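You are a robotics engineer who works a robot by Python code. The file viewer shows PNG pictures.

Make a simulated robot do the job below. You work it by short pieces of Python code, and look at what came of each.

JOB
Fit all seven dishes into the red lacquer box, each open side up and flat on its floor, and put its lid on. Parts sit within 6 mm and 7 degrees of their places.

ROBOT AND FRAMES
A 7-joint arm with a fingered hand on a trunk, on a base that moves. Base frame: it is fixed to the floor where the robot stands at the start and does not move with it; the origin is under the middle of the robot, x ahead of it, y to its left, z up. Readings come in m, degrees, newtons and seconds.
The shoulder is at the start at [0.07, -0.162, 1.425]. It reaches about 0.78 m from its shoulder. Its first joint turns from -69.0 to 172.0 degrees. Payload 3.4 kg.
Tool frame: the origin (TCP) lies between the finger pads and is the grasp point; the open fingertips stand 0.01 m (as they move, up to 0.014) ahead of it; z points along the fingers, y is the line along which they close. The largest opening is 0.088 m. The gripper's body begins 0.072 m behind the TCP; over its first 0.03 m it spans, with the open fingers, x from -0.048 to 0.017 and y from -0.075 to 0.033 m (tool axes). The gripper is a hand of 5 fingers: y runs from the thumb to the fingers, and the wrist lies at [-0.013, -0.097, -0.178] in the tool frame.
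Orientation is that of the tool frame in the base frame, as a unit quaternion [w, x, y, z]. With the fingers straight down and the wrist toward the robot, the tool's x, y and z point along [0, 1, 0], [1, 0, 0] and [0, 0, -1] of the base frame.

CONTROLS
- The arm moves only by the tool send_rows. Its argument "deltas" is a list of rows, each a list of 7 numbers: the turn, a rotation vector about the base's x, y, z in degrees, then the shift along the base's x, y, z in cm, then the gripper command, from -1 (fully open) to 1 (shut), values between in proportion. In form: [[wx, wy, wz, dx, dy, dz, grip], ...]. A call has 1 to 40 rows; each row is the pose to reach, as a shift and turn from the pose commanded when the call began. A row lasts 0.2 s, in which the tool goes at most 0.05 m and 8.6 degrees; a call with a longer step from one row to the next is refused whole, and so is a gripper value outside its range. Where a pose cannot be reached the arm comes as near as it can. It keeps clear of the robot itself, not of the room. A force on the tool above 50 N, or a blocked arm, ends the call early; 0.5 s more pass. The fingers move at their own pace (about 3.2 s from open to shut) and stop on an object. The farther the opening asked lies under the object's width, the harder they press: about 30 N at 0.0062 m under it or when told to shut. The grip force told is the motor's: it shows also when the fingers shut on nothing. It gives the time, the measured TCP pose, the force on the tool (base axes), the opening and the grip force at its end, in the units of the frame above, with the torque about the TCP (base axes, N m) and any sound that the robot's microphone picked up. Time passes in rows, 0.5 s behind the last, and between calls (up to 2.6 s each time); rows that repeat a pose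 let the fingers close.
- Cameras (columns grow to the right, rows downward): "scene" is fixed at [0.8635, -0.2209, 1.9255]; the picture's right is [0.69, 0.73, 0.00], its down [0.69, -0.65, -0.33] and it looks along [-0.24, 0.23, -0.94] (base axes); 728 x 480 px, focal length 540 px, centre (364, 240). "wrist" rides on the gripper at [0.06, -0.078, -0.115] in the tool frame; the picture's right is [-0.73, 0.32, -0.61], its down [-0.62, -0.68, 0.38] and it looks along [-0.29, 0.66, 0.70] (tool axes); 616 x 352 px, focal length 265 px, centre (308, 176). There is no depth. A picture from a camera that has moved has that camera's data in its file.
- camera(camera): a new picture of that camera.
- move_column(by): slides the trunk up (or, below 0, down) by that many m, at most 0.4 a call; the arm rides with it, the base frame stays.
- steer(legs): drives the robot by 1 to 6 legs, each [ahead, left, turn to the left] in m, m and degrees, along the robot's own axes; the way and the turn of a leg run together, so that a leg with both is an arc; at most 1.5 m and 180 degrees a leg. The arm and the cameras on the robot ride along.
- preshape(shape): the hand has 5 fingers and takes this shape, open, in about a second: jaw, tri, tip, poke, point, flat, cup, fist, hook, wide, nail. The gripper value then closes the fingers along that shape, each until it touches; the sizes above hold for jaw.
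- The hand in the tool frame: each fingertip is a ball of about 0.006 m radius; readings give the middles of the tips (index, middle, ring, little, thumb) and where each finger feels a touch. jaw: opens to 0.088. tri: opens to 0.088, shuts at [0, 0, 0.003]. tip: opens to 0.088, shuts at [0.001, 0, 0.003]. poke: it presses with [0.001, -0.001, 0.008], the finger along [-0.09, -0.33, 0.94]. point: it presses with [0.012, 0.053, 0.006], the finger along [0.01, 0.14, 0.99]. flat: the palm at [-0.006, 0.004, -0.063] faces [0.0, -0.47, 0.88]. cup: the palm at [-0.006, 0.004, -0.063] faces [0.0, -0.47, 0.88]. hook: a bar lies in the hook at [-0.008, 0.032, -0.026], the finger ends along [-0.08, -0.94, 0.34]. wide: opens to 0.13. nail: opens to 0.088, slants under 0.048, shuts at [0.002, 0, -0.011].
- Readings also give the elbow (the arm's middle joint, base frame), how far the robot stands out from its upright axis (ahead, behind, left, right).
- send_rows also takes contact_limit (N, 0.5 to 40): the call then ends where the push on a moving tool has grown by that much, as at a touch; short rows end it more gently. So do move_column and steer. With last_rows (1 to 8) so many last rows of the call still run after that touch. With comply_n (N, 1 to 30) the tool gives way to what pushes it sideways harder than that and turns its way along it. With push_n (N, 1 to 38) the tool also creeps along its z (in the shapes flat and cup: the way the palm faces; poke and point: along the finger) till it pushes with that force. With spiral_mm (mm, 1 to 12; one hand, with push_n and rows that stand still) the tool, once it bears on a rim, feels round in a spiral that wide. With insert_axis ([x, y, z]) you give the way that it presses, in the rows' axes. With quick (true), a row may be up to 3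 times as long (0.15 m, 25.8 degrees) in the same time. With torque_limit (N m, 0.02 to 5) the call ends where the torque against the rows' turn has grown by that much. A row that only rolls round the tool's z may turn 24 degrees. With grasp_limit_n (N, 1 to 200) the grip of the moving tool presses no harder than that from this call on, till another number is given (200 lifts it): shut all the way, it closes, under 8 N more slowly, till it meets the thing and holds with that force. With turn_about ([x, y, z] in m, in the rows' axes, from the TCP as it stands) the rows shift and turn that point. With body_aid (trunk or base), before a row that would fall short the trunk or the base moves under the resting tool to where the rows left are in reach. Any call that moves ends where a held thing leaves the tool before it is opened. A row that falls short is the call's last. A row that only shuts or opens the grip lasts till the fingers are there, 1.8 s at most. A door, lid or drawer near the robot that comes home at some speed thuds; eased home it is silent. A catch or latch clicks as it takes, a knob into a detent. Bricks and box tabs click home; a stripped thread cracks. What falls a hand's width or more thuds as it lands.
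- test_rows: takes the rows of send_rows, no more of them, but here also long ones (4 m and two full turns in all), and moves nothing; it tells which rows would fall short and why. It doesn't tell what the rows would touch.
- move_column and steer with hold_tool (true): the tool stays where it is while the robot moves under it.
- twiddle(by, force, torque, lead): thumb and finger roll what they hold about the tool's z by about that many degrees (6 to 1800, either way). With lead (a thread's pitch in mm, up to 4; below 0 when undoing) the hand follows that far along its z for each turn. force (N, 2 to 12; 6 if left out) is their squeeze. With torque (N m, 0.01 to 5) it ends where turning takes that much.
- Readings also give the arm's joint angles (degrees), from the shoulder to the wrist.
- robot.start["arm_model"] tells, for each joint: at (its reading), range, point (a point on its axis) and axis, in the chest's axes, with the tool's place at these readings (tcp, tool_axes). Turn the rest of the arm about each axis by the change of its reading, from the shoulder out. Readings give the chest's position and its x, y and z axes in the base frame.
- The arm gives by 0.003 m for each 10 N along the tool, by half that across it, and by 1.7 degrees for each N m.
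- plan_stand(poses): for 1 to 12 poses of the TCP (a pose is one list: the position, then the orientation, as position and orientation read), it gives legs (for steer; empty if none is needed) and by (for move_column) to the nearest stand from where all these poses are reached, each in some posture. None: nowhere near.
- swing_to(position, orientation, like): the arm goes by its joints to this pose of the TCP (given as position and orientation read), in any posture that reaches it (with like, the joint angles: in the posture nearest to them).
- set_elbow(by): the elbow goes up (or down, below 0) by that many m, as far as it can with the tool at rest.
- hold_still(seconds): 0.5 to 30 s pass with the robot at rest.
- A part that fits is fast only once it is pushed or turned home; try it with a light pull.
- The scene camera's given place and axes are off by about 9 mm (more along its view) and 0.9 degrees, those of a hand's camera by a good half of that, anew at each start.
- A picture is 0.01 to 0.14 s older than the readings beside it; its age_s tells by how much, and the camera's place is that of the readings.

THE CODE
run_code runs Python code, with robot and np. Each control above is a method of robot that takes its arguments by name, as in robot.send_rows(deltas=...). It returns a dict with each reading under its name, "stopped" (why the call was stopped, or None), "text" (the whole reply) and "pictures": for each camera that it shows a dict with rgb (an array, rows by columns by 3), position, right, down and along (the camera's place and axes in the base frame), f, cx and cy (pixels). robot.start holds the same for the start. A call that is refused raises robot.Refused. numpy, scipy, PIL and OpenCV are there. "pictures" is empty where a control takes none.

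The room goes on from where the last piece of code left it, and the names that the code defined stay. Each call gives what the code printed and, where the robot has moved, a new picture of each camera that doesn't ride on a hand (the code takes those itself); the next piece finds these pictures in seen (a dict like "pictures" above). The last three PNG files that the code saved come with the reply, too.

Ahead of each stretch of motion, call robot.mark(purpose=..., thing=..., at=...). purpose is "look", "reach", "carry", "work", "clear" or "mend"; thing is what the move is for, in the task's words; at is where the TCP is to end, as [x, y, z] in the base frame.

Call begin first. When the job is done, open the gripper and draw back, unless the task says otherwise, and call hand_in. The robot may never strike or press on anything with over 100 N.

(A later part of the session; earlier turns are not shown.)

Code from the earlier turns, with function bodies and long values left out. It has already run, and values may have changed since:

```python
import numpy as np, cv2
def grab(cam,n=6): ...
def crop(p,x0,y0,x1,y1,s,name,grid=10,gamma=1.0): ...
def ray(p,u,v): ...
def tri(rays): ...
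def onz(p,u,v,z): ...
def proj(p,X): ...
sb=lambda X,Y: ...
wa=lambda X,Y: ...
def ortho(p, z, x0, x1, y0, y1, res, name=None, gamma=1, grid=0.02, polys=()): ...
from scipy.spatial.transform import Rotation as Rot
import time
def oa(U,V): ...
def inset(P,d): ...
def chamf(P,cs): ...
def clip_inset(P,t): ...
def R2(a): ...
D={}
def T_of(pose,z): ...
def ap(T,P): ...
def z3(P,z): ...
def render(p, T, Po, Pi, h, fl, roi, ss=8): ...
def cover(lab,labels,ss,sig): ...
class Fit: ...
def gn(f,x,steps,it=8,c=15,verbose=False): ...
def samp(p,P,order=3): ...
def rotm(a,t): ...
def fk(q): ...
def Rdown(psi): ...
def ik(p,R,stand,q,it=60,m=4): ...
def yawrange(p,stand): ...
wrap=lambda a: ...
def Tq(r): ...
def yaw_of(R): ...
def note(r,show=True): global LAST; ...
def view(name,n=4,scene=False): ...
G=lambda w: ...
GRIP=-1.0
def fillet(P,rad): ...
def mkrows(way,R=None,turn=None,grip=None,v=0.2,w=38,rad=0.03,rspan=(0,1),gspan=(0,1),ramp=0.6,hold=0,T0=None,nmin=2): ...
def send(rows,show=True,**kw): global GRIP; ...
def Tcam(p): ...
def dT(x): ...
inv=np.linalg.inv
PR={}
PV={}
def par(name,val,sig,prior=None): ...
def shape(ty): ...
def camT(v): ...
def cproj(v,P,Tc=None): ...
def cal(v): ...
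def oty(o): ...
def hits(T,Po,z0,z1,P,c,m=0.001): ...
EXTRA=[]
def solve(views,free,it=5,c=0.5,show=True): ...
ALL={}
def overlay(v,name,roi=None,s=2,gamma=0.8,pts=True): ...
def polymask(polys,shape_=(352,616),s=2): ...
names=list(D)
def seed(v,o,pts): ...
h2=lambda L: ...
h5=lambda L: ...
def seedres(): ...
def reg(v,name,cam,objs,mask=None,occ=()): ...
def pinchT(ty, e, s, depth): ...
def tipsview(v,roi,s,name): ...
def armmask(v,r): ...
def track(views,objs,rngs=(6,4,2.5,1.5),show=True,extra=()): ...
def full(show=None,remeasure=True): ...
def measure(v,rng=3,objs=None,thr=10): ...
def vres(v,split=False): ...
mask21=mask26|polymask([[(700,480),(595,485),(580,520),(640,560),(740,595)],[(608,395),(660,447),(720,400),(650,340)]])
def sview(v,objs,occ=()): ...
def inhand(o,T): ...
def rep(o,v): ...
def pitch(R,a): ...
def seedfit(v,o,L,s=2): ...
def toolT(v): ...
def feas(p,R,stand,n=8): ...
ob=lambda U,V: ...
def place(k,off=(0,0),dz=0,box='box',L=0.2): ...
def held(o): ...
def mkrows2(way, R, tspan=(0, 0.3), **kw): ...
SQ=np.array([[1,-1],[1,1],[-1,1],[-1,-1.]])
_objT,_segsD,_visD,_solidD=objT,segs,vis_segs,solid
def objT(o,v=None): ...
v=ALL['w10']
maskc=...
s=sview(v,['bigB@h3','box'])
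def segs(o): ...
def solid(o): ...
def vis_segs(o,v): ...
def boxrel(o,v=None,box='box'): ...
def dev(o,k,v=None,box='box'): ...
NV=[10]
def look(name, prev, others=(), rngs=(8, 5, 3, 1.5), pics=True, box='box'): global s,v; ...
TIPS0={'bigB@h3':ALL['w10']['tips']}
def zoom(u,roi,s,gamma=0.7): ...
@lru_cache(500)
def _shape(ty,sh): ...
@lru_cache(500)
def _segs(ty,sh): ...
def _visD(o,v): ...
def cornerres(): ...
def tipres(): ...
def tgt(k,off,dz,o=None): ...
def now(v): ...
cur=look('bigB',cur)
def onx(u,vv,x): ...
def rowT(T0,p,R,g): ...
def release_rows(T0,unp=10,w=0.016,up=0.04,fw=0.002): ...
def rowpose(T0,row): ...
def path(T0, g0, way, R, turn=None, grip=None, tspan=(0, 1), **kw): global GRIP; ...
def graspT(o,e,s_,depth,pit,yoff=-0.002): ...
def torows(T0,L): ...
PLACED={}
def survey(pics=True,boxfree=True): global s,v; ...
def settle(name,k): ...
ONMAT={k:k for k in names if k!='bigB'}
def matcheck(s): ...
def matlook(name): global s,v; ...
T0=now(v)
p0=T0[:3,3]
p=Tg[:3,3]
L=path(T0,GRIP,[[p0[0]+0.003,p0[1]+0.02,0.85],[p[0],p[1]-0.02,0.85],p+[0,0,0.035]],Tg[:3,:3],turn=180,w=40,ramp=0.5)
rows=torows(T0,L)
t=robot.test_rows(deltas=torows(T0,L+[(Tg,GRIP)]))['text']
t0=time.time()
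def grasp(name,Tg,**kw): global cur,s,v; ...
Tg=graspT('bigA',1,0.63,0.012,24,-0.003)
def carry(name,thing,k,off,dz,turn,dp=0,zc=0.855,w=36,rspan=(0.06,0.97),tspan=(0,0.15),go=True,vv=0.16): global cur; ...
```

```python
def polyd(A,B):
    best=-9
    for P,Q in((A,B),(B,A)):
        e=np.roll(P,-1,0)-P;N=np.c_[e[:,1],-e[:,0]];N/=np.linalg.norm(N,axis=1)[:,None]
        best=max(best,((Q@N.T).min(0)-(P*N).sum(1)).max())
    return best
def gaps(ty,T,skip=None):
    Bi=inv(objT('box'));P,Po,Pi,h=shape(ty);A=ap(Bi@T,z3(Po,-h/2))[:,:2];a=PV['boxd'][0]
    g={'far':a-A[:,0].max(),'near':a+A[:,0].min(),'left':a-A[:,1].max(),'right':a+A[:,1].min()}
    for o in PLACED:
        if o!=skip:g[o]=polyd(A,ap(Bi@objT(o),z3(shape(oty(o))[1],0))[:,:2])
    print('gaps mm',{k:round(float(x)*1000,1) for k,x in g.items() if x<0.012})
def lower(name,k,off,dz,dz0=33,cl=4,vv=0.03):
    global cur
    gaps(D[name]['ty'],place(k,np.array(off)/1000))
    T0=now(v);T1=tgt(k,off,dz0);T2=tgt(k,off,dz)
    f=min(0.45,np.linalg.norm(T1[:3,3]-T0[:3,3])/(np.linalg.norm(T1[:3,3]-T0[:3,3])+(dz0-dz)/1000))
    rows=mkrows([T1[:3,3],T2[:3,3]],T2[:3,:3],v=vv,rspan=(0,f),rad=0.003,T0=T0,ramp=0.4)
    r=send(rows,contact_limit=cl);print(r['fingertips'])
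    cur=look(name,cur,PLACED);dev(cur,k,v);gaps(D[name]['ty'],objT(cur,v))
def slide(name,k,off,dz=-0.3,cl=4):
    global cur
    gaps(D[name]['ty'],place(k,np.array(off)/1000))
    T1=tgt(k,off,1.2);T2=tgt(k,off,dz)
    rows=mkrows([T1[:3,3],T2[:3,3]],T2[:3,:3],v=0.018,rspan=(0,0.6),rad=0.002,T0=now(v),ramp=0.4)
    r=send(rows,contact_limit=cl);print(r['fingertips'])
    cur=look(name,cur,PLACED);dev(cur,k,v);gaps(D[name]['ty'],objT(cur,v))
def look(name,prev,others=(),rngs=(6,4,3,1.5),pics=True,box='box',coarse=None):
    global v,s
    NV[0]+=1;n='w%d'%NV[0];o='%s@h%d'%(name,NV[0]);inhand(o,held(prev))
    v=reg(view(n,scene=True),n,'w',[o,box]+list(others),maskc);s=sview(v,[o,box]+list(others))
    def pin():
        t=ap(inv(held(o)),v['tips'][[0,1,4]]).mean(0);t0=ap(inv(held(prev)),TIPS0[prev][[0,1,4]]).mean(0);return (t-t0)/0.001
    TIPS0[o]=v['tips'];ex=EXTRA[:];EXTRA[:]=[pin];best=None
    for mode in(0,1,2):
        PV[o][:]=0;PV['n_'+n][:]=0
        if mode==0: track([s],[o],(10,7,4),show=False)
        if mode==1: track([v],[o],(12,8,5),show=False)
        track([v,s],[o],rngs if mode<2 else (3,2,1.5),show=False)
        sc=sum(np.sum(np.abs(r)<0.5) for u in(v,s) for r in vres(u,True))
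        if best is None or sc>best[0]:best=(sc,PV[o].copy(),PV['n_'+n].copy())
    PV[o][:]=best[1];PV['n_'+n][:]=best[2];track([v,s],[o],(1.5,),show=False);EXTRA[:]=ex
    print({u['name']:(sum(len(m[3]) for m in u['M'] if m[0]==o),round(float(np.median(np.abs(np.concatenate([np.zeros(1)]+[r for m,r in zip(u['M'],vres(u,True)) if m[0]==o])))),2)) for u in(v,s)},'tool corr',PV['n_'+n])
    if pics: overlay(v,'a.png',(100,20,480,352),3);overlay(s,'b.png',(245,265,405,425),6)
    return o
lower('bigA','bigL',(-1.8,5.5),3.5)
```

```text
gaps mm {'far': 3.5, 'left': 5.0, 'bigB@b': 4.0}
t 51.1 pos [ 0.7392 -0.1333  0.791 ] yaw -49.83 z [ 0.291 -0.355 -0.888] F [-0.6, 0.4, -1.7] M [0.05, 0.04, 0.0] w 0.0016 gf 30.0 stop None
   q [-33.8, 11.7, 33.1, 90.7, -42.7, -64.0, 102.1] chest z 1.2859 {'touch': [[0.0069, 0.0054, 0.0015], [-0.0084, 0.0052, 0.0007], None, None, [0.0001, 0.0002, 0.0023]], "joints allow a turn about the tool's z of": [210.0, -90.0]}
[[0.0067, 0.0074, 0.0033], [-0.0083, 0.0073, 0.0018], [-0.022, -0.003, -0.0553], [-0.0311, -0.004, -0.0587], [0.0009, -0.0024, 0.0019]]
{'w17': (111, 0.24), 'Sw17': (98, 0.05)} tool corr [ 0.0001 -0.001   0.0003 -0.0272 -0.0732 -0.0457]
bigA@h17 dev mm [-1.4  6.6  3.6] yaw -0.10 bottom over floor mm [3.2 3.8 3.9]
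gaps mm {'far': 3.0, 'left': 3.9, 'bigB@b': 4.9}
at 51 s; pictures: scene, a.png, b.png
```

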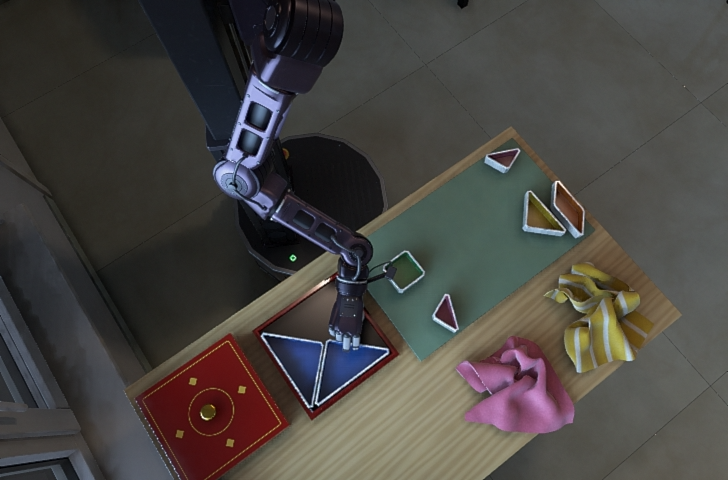

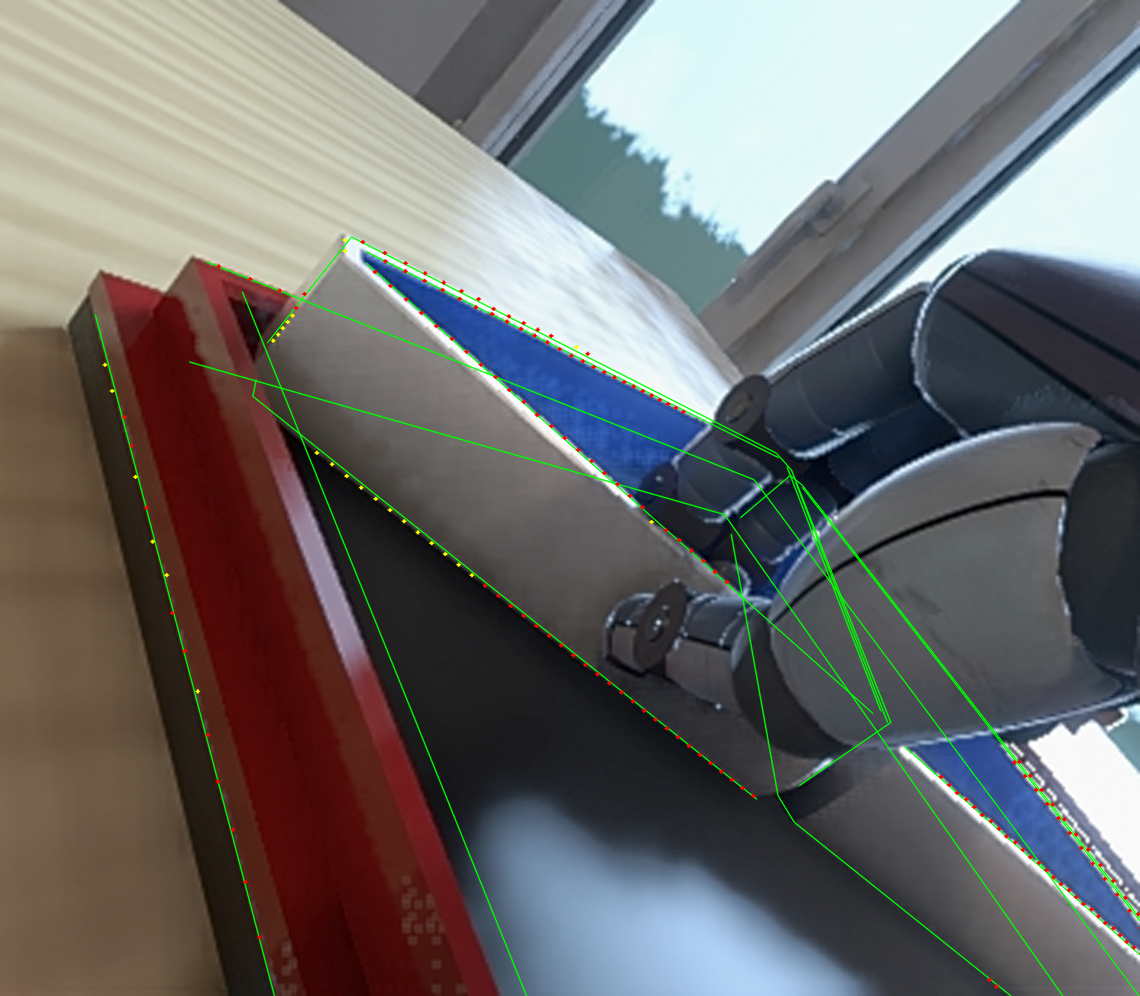

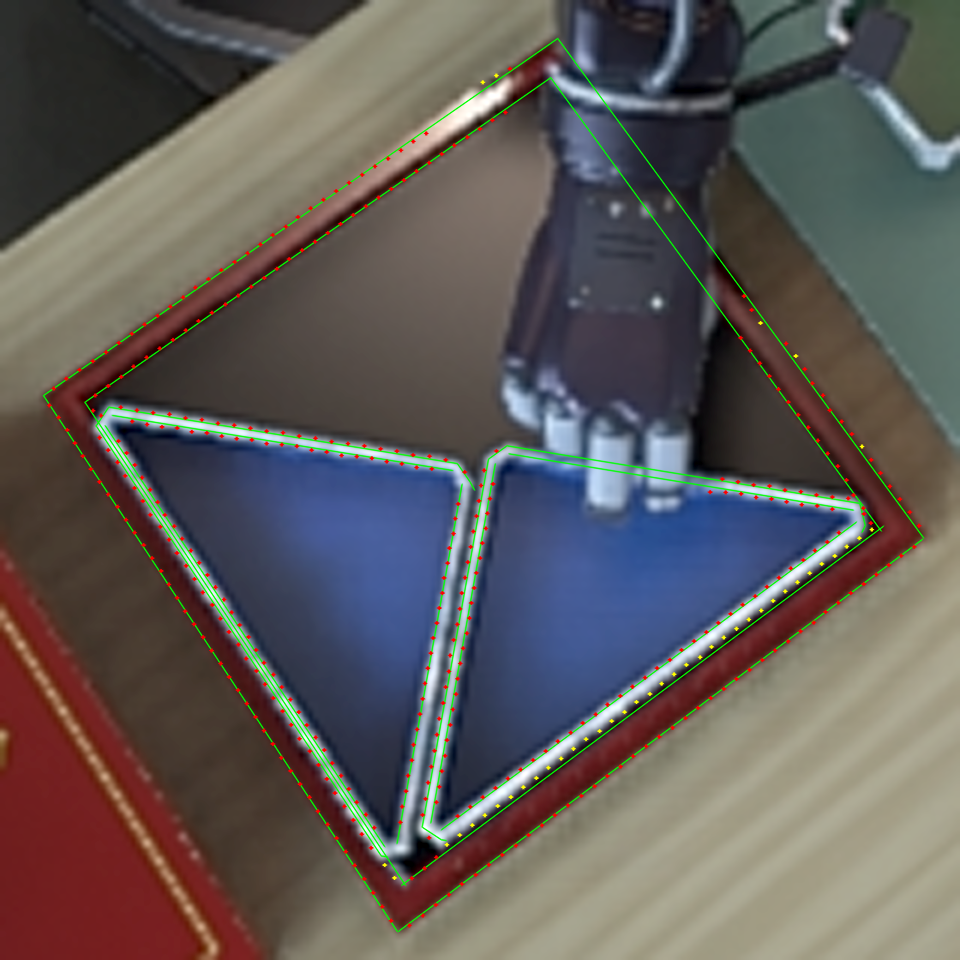

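```python
def ondiag(u,q,sx=1,sy=1):
    c=cal(u);k=PV['kw'];xy=(np.array(q)-[308,176])/u['f'];q=[308,176]+xy/(1+k[1]*(xy@xy))*u['f']
    o,d=ray(c,*q);Bi=inv(objT('box'));o=ap(Bi,o[None])[0];d=Bi[:3,:3]@d;n=np.array([sx,-sy,0]);return o-d*(o@n)/(d@n)
for q in[(68,328),(103,272),(140,335),(193,258),(222,283),(230,297)]:print(ondiag(v,np.array(q)/3+[100,20]))
print('w10')
for q in[(1104,590),(1163,643),(1175,683),(1125,835),(1020,725)]:print(ondiag(ALL['w10'],(np.array(q)-[980,490])/7+[0,5]))
print(ap(inv(objT('box')),camT(v)[None,:3,3]))
crop(v,110,90,210,190,10,'c.png',gamma=0.6)
```

```text
[0.1126 0.1126 0.7609]
[0.1128 0.1128 0.773 ]
[0.1062 0.1062 0.7682]
[0.1064 0.1064 0.7848]
[0.1027 0.1027 0.7846]
[0.1012 0.1012 0.7837]
w10
[0.1053 0.1053 0.7856]
[0.1016 0.1016 0.7858]
[0.1002 0.1002 0.7839]
[0.0995 0.0995 0.7701]
[0.1066 0.1066 0.7709]
[[-0.0058  0.166   0.8479]]
at 51 s; pictures: c.png
```

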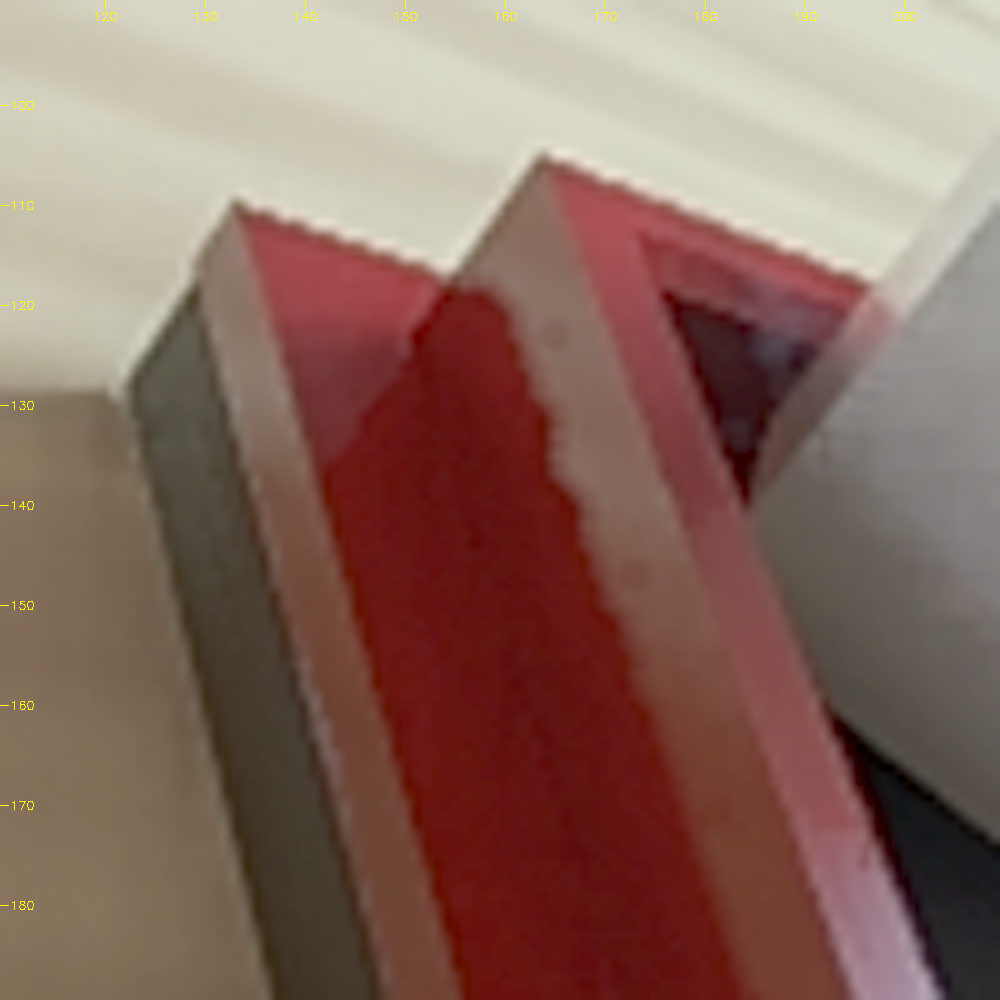

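```python
def segs(o):
    if not o.startswith('box'):return _segsD(o)
    a,b,zr,zt,c=PV['boxd'];zf=PV['zfloor'][0];S={}
    for i in range(4):
        e=SQ[[i,(i+1)%4]]
        S['ir',i]=z3(e[::-1]*a,zr-0.0017);S['it',i]=z3(e[::-1]*(a+0.0015),zr);S['if',i]=z3(e[::-1]*a,zf);S['or',i]=z3(e*b,zr);S['ob',i]=z3(e*c,zt);S['ol',i]=z3(e*c,zf+0.004)
    return S
def vis_segs(o,v):
    if not o.startswith('box'):return _visD(o,v)
    a,b,zr,zt,cc=PV['boxd'];zf=PV['zfloor'][0];c=ap(inv(objT(o)),camT(v)[None,:3,3])[0];out=[]
    for i in range(4):
        d=c[:2]@(SQ[i]+SQ[(i+1)%4])/2
        out.append((('if' if d<a else 'it' if (d-a)/(c[2]-zr)>0.88 else 'ir',i),2,'r'))
        sh=b+(b-d)/(c[2]-zr)*(zr-zf-0.004)
        out.append((('ob' if d>cc else 'or' if sh>cc else 'ol',i),2,'r'))
    return out
PR['boxd'][0][3]=0.769
full(show=['cs','cw','box','boxd','zfloor','n_w17']);dev(cur,'bigL',v);dev('bigB@b','bigF')
slide('bigA','bigL',(1.3,-2.3))
```

```text
cs [-0.0042 -0.0071  0.0049 -1.2379  0.267  -0.1776] +- [0.0018 0.002  0.0033 0.0981 0.0858 0.0506]
cw [-0.0067  0.0019  0.011  -0.0811 -0.0522 -0.0742] +- [0.0003 0.0003 0.0003 0.0471 0.0451 0.0414]
box [ 0.6964 -0.173  -7.2042] +- [0.0002 0.0003 0.0641]
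zfloor [0.77] +- [0.0005]
boxd [0.1004 0.105  0.7859 0.7665 0.1107] +- [0.0001 0.0002 0.0005 0.0006 0.0001]
n_w17 [-0.0003 -0.0006  0.0001 -0.0076 -0.0401 -0.0337] +- [0.0003 0.0003 0.0004 0.0928 0.077  0.0696]
{'S0': (853, 0.1), 'w1': (300, 0.1), 'w4': (535, 0.1), 'w3': (533, 0.11), 'w2': (136, 0.08), 'w5': (58, 0.09), 'w6': (307, 0.12), 'Sw6': (66, 0.07), 'w7': (228, 0.15), 'w10': (182, 0.08), 'Sw10': (358, 0.15), 'w11': (170, 0.09), 'Sw11': (349, 0.17), 'w8': (251, 0.13), 'w9': (285, 0.14), 'w12': (152, 0.19), 'Sw12': (304, 0.14), 'w13': (211, 0.12), 'Sw13': (297, 0.12), 'w14': (334, 0.12), 'Sw14': (731, 0.11), 'w15': (329, 0.11), 'Sw15': (353, 0.09), 'w16': (249, 0.17), 'Sw16': (437, 0.14), 'w17': (195, 0.19), 'Sw17': (448, 0.12)}
bigA@h17 dev mm [-1.6  6.1  3.6] yaw -0.01 bottom over floor mm [3.  4.  3.8]
bigB@b dev mm [ 2.3 -1.   0. ] yaw -0.05 bottom over floor mm [0. 0. 0.]
gaps mm {'far': 0.2, 'right': 7.9, 'bigB@b': 0.7}
t 52.4 pos [ 0.7394 -0.142   0.787 ] yaw -49.67 z [ 0.29  -0.365 -0.885] F [0.2, 1.7, -1.0] M [0.09, 0.02, -0.01] w 0.0019 gf 29.9 stop None
   q [-33.7, 12.2, 33.5, 88.6, -43.0, -62.7, 102.9] chest z 1.2859 {'touch': [[0.0074, 0.0056, 0.0006], [-0.0083, 0.0039, 0.0008], None, None, [0.0001, -0.0004, 0.0029]], "joints allow a turn about the tool's z of": [210.0, -100.0]}
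[[0.0067, 0.0074, 0.0033], [-0.0083, 0.0073, 0.0018], [-0.022, -0.003, -0.0553], [-0.0311, -0.004, -0.0587], [-0.0001, -0.0031, 0.0003]]
{'w18': (107, 0.29), 'Sw18': (77, 0.13)} tool corr [-0.0002  0.0002 -0.001  -0.0372 -0.0794 -0.0123]
bigA@h18 dev mm [ 0.9 -2.2  1.2] yaw 0.32 bottom over floor mm [2.6 0.2 0.6]
gaps mm {'far': 0.1, 'right': 8.1, 'bigB@b': 0.2}
at 52 s; pictures: scene, a.png, b.png
```

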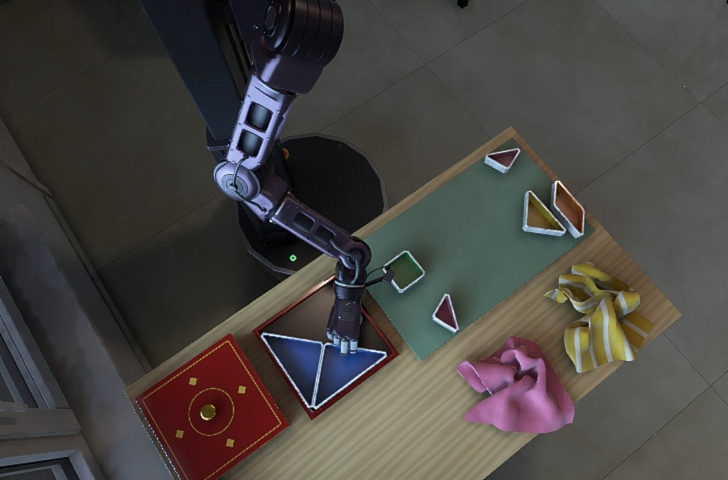

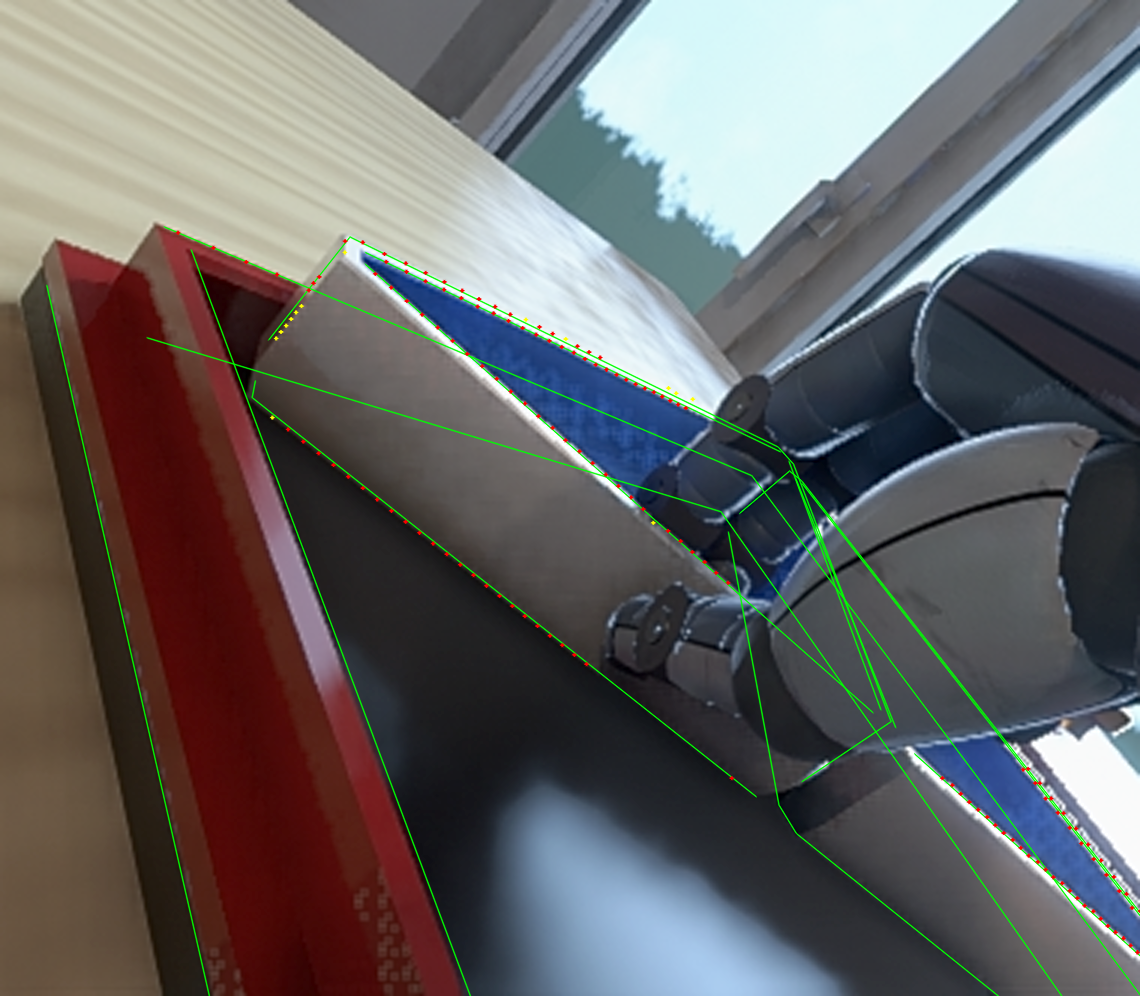

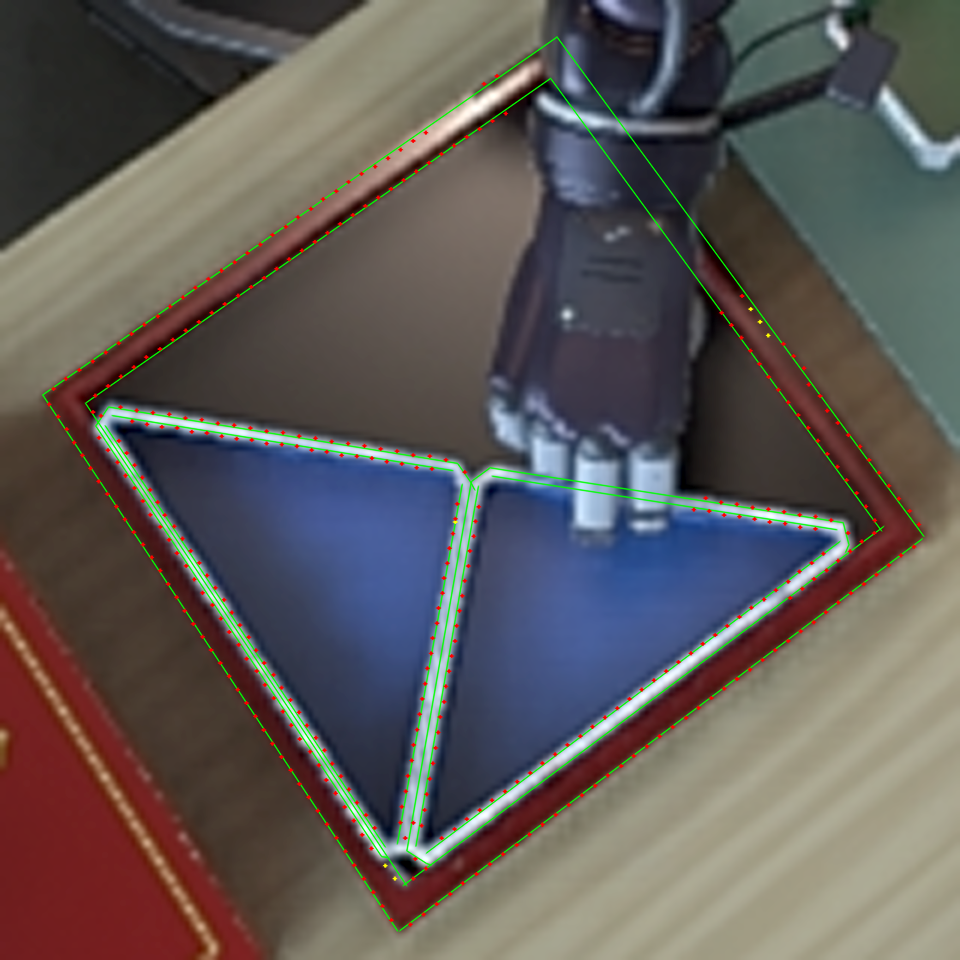

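```python
def release(name,k,thing,**kw):
    settle(name,k);T0=now(v)
    robot.mark(purpose='clear',thing=thing,at=(T0[:3,3]+[0,0,kw.get('up',0.04)]).tolist())
    r=send(release_rows(T0,**kw));survey()
release('bigA','bigL','second large blue triangular dish')
def reachL(Tg,turn=None,T0=None,zc=0.85,**kw):
    T0=now(v) if T0 is None else T0;p0=T0[:3,3];p=Tg[:3,3];d=(p-p0)*[1,1,0];d/=np.linalg.norm(d)
    kw={**dict(w=39,v=0.18,ramp=0.5),**kw}
    return T0,path(T0,GRIP,[[*(p0+0.025*d)[:2],zc],[*(p-0.025*d)[:2],zc],p+[0,0,0.035]],Tg[:3,:3],turn=turn,**kw)
def tryreach(Tg,turn=None,**kw):
    T0,L=reachL(Tg,turn,**kw);t=robot.test_rows(deltas=torows(T0,L+[(Tg,GRIP)]))['text'].split('\n')[0];print(round(yaw_of(Tg)),t);return t.startswith('every')
for pit in(20,10,0): tryreach(graspT('s2',0,0.5,0.011,pit,-0.003))
tryreach(graspT('s1',1,0.6,0.011,20,-0.003));tryreach(graspT('s1',0,0.5,0.011,0,-0.003))
```

```text
t 54.1 pos [ 0.7415 -0.1444  0.8275] yaw -49.90 z [ 0.193 -0.243 -0.951] F [0.6, 0.2, -0.3] M [0.02, -0.01, 0.01] w 0.018 gf 0.1 stop None
   q [-40.6, 15.7, 38.7, 101.9, -21.7, -68.3, 90.1] chest z 1.2833 {"joints allow a turn about the tool's z of": [200.0, -60.0]}
box moved [ 0.0111 -0.0293 -0.0161] tool corr [-0.0001  0.0006  0.0005 -0.0632 -0.0049 -0.0498] {'w19': (208, 0.1), 'Sw19': (389, 0.11)}
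bigB@b dev mm [ 2.1 -1.   0. ] yaw 0.10 bottom over floor mm [0. 0. 0.]
bigA@b dev mm [ 1.1 -2.2  0. ] yaw 0.01 bottom over floor mm [0. 0. 0.]
20 rows, max step [1.1423 0.0355]
-31 would fall short: row 10, 11, 12, 13, 14, 15, 16, 17, 18, 19, 20 (row 10: the arm would meet the robot's body; short by 0.009 m and 0.0 degrees; no clear posture reaches the last pose from here; it does with the base 0.141 m ahead and 0.141 to the left; it does with the tool turned by [8.0, 13.0, 0.0] degrees about the base axes; with body_aid the robot looks for a place from which the rows are in reach)
20 rows, max step [1.2133 0.0355]
-31 would fall short: row 10, 11, 12, 13, 14, 15, 16, 17, 18, 19, 20 (row 10: the arm would meet the robot's body; short by 0.021 m and 1.0 degrees; another posture of the arm reaches the last pose; with body_aid the robot looks for a place from which the rows are in reach)
20 rows, max step [1.4809 0.0355]
-31 would fall short: row 10, 11, 12, 13, 14, 15, 16, 17, 18, 19, 20 (row 10: the arm would meet the robot's body; short by 0.037 m and 2.0 degrees; another posture of the arm reaches the last pose; with body_aid the robot looks for a place from which the rows are in reach)
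12 rows, max step [7.6295 0.035 ]
14 every row is in reach
13 rows, max step [7.6658 0.035 ]
-121 every row is in reach
at 54 s; pictures: scene, a.png, b.png
```

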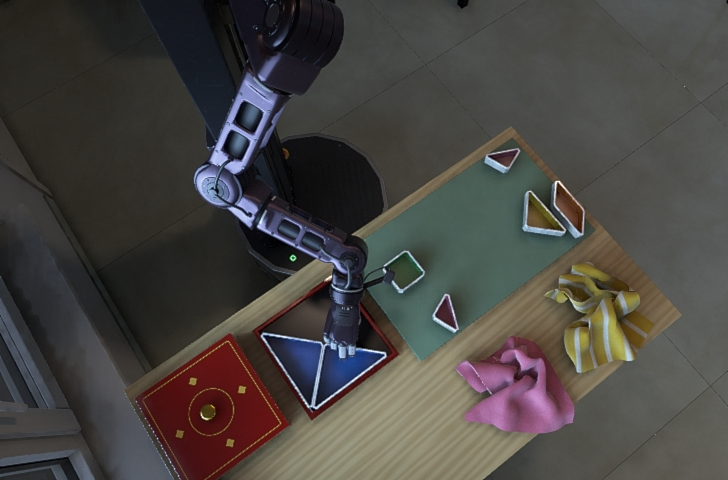

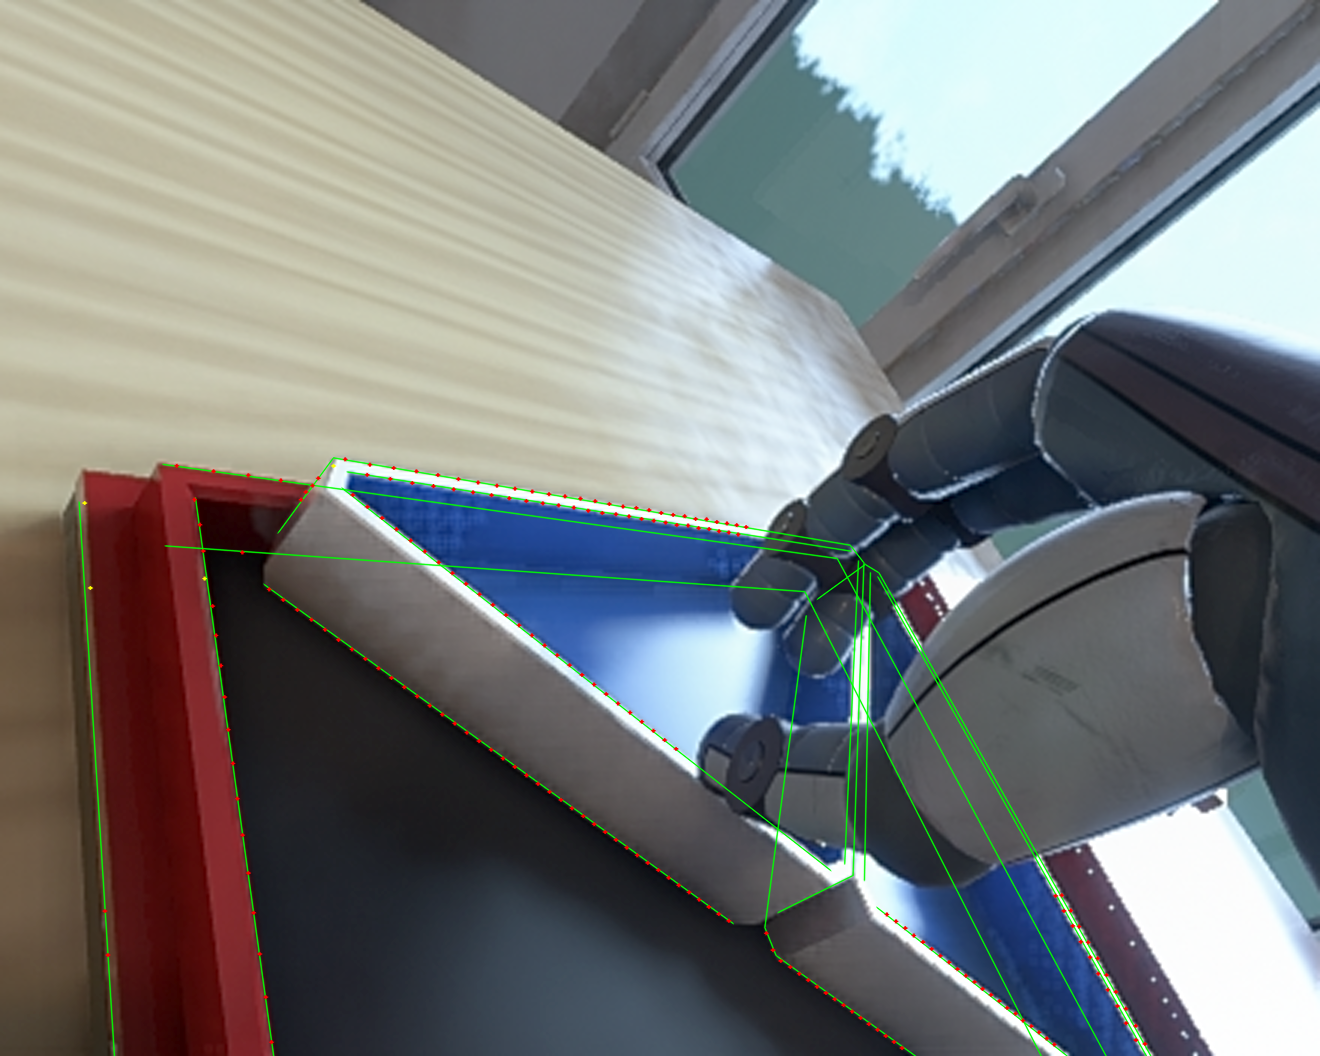

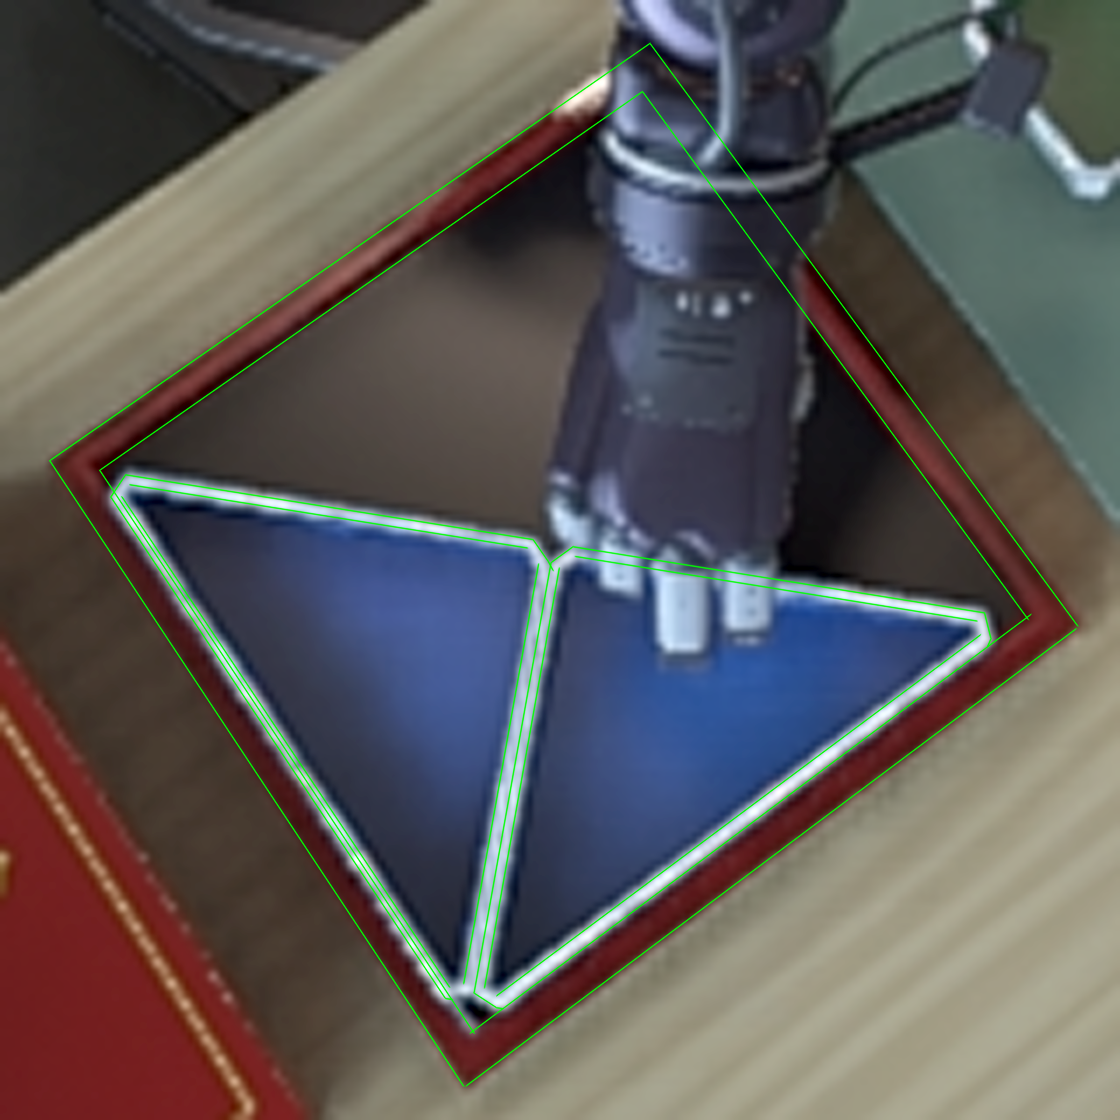

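```python
def placeT(k,ty,e,s_,depth,pit,yoff=-0.003):
    T=place(k)@pinchT(ty,e,s_,depth);T[:3,3]+=T[:3,1]*yoff;T[:3,:3]=pitch(T[:3,:3],pit);return T
def pit_of(T): return np.degrees(np.arcsin(T[2,1]))
def coarse(Ts,n=5,bulge=None):
    T0=now(v);L=[];A=T0
    for j,B in enumerate(Ts):
        ya=yaw_of(A);yb=yaw_of(B)
        for u in np.linspace(0,1,n+1):
            T=np.eye(4);T[:3,3]=A[:3,3]*(1-u)+B[:3,3]*u;T[2,3]=0.85
            if bulge:T[0,3]+=bulge[j]*np.sin(np.pi*u)
            T[:3,:3]=pitch(Rdown(ya+(yb-ya)*u),pit_of(A)*(1-u)+pit_of(B)*u);L.append((T,GRIP))
        L.append((B,GRIP));A=B
    print([(round(yaw_of(T)),round(pit_of(T))) for T in Ts],robot.test_rows(deltas=torows(T0,L))['text'].split('\n')[0])
for p_ in(0,8,15):
    coarse([graspT('s1',0,0.5,0.011,p_),placeT('sC','small',0,0.5,0.011,20),graspT('s2',1,0.6,0.011,20),placeT('sW','small',1,0.6,0.011,20)])
for p_ in(8,15):
    coarse([graspT('s1',1,0.6,0.011,20),placeT('sW','small',1,0.6,0.011,20),graspT('s2',0,0.5,0.011,p_),placeT('sC','small',0,0.5,0.011,20)],bulge=[0,0,0.1,0.15])
coarse([graspT('sq',0,0.5,0.011,22),placeT('sq','sq',3,0.5,0.011,22),graspT('par',3,0.6,0.011,15),placeT('par','parL',3,0.6,0.011,22)])
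coarse([graspT('med',1,0.63,0.008,22),placeT('med','med',1,0.63,0.008,22)])
coarse([graspT('med',2,0.37,0.008,15),placeT('med','med',2,0.37,0.008,22)])
```

```text
28 rows, max step [23.0154  0.1105]
[(-121, 0), (-7, 20), (104, 20), (38, 20)] would fall short: row 16, 17, 18, 19, 20, 21, 22, 23, 24, 25, 26 (row 16: the arm would meet the robot's body; short by 0.02 m and 4.0 degrees; another posture of the arm reaches the last pose; with body_aid the robot looks for a place from which the rows are in reach)
28 rows, max step [22.7948  0.1105]
[(-121, 8), (-7, 20), (104, 20), (38, 20)] would fall short: row 7, 16, 17, 18, 19, 20, 21, 22, 23, 24, 25, 26 (row 7: joint 3, 6 at its end (1 is at the shoulder); short by 0.021 m and 0.0 degrees; another posture of the arm reaches the last pose; with body_aid the robot looks for a place from which the rows are in reach)
28 rows, max step [22.6915  0.1105]
[(-121, 15), (-7, 20), (104, 20), (38, 20)] would fall short: row 6, 7, 8, 16, 17, 18, 19, 20, 21, 22, 23, 24, 25, 26 (row 6: joint 6 at its end (1 is at the shoulder); short by 0.008 m and 3.0 degrees; another posture of the arm reaches the last pose; with body_aid the robot looks for a place from which the rows are in reach)
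28 rows, max step [14.005   0.1473]
[(14, 20), (38, 20), (-31, 8), (-7, 20)] would fall short: row 20, 21, 22, 23, 28 (row 20: the arm would meet the robot's body; short by 0.105 m and 11.0 degrees; another posture of the arm reaches the last pose; with body_aid the robot looks for a place from which the rows are in reach)
28 rows, max step [13.8348  0.1473]
[(14, 20), (38, 20), (-31, 15), (-7, 20)] would fall short: row 20, 21, 22, 23, 28 (row 20: the arm would meet the robot's body; short by 0.097 m and 10.0 degrees; another posture of the arm reaches the last pose; with body_aid the robot looks for a place from which the rows are in reach)
28 rows, max step [17.855   0.1193]
[(-7, 22), (-52, 22), (37, 15), (-52, 22)] every row is in reach
14 rows, max step [27.0808  0.0983]
[(38, 22), (-97, 22)] would fall short: row 12, 13, 14 (row 12: the arm would meet the robot's body; short by 0.062 m and 20.0 degrees; another posture of the arm reaches the last pose; with body_aid the robot looks for a place from which the rows are in reach)
14 rows, max step [35.6013  0.0992]
[(128, 15), (-7, 22)] would fall short: row 6, 7, 8, 9, 13, 14 (row 6: the arm is stretched; short by 0.038 m and 14.0 degrees; another posture of the arm reaches the last pose; with body_aid the robot looks for a place from which the rows are in reach)
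at 54 s; pictures: scene
```

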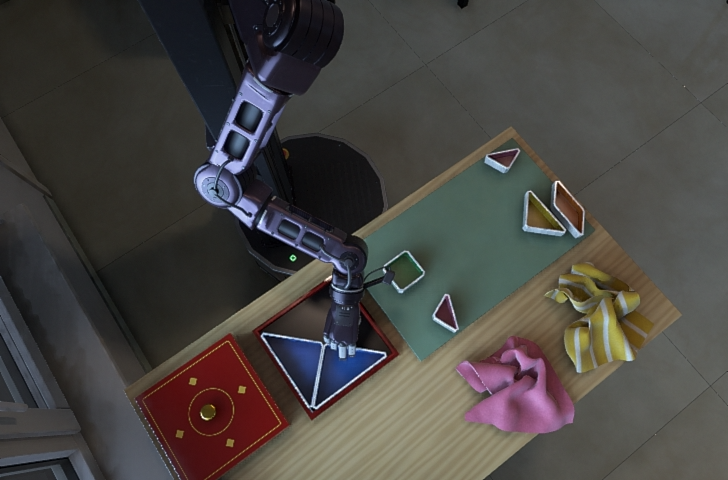

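```python
def pose7(T):
    q=Rot.from_matrix(T[:3,:3]).as_quat();return [*map(float,T[:3,3]),float(q[3]),*map(float,q[:3])]
A=[graspT('s2',0,0.5,0.011,20),placeT('sC','small',0,0.5,0.011,20)]
B=[graspT('par',3,0.6,0.011,15),placeT('par','parL',3,0.6,0.011,22)]
C=[graspT('med',1,0.63,0.008,22),placeT('med','med',1,0.63,0.008,22)]
for Ts in(A,A+B,A+B+C,C,B+C):print(robot.plan_stand(poses=[pose7(T) for T in Ts])['text'])
for b in(0.08,0.15):
    coarse([graspT('s1',0,0.5,0.011,3),placeT('sC','small',0,0.5,0.011,20),graspT('s2',1,0.6,0.011,20),placeT('sW','small',1,0.6,0.011,20)],bulge=[0,0,b,0.05])
    coarse(C,bulge=[0,b],n=10)
```

```text
legs: [[0.0, 0.075, 0.0], [0.0, 0.0, 15.0]]
by: -0.1
legs: [[0.0, 0.075, 0.0], [0.0, 0.0, 15.0]]
by: -0.1
legs: [[0.0, 0.075, 0.0], [0.0, 0.0, 15.0]]
by: -0.1
legs: []
by: -0.1
legs: [[0.075, 0.0, 0.0]]
by: 0.0
28 rows, max step [22.92    0.1219]
[(-121, 3), (-7, 20), (104, 20), (38, 20)] every row is in reach
24 rows, max step [13.5404  0.0587]
[(38, 22), (-97, 22)] would fall short: row 22, 23, 24 (row 22: the arm would meet the robot's body; short by 0.045 m and 11.0 degrees; another posture of the arm reaches the last pose; with body_aid the robot looks for a place from which the rows are in reach)
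28 rows, max step [22.92    0.1442]
[(-121, 3), (-7, 20), (104, 20), (38, 20)] every row is in reach
24 rows, max step [13.5404  0.0734]
[(38, 22), (-97, 22)] would fall short: row 23, 24 (row 23: the arm would meet the robot's body; short by 0.066 m and 12.0 degrees; another posture of the arm reaches the last pose; with body_aid the robot looks for a place from which the rows are in reach)
at 54 s; pictures: scene
```

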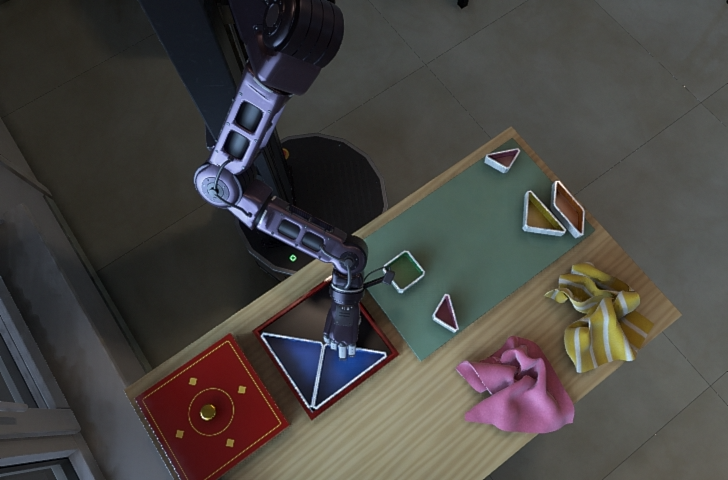

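```python
matcheck(s)
def reach(name,thing,Tg,turn=None,L=None,**kw):
    T0,L_=reachL(Tg,turn,**kw);L=L or L_
    t=robot.test_rows(deltas=torows(T0,L+[(Tg,GRIP)]))['text'].split('\n')[0];print(t)
    if t.startswith('every'):
        robot.mark(purpose='reach',thing=thing,at=Tg[:3,3].tolist())
        r=send(torows(T0,L));print(r['fingertips'],r['elbow']);matlook(name);return True
Tg=graspT('s1',0,0.5,0.011,3,-0.003)
reach('s1','small purple triangular dish',Tg)
```

```text
mat: {'sq': (44, 0.07), 's1': (55, 0.07), 's2': (46, 0.07), 'med': (85, 0.09), 'par': (79, 0.09)}
13 rows, max step [7.6194 0.035 ]
every row is in reach
12 rows, max step [7.6194 0.0264]
t 57.6 pos [0.8388 0.0678 0.8215] yaw -120.74 z [-0.029 -0.046 -0.999] F [0.0, -0.6, -0.7] M [-0.03, 0.0, -0.01] w 0.0178 gf 0.1 stop None
   q [55.4, 18.8, 105.7, 42.0, -107.8, -80.1, 117.9] chest z 1.2854 {"joints allow a turn about the tool's z of": [10.0, -60.0]}
[[0.007, 0.014, 0.0025], [-0.0076, 0.0143, 0.0031], [-0.021, -0.0061, -0.0471], [-0.0304, -0.0075, -0.0518], [-0.0004, -0.0151, 0.0027]] [0.6531, 0.2009, 1.1143]
n_w20 [-0.001   0.0015 -0.0006 -0.0544 -0.0078  0.0126] +- [0.0001 0.0003 0.0005 0.0958 0.0976 0.0924]
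{'w20': (108, 0.17)}
mat: {'sq': (52, 0.06), 's1': (27, 0.11), 's2': (2, 0.01), 'med': (50, 0.1), 'par': (78, 0.09)}
at 58 s; pictures: scene, a.png
```

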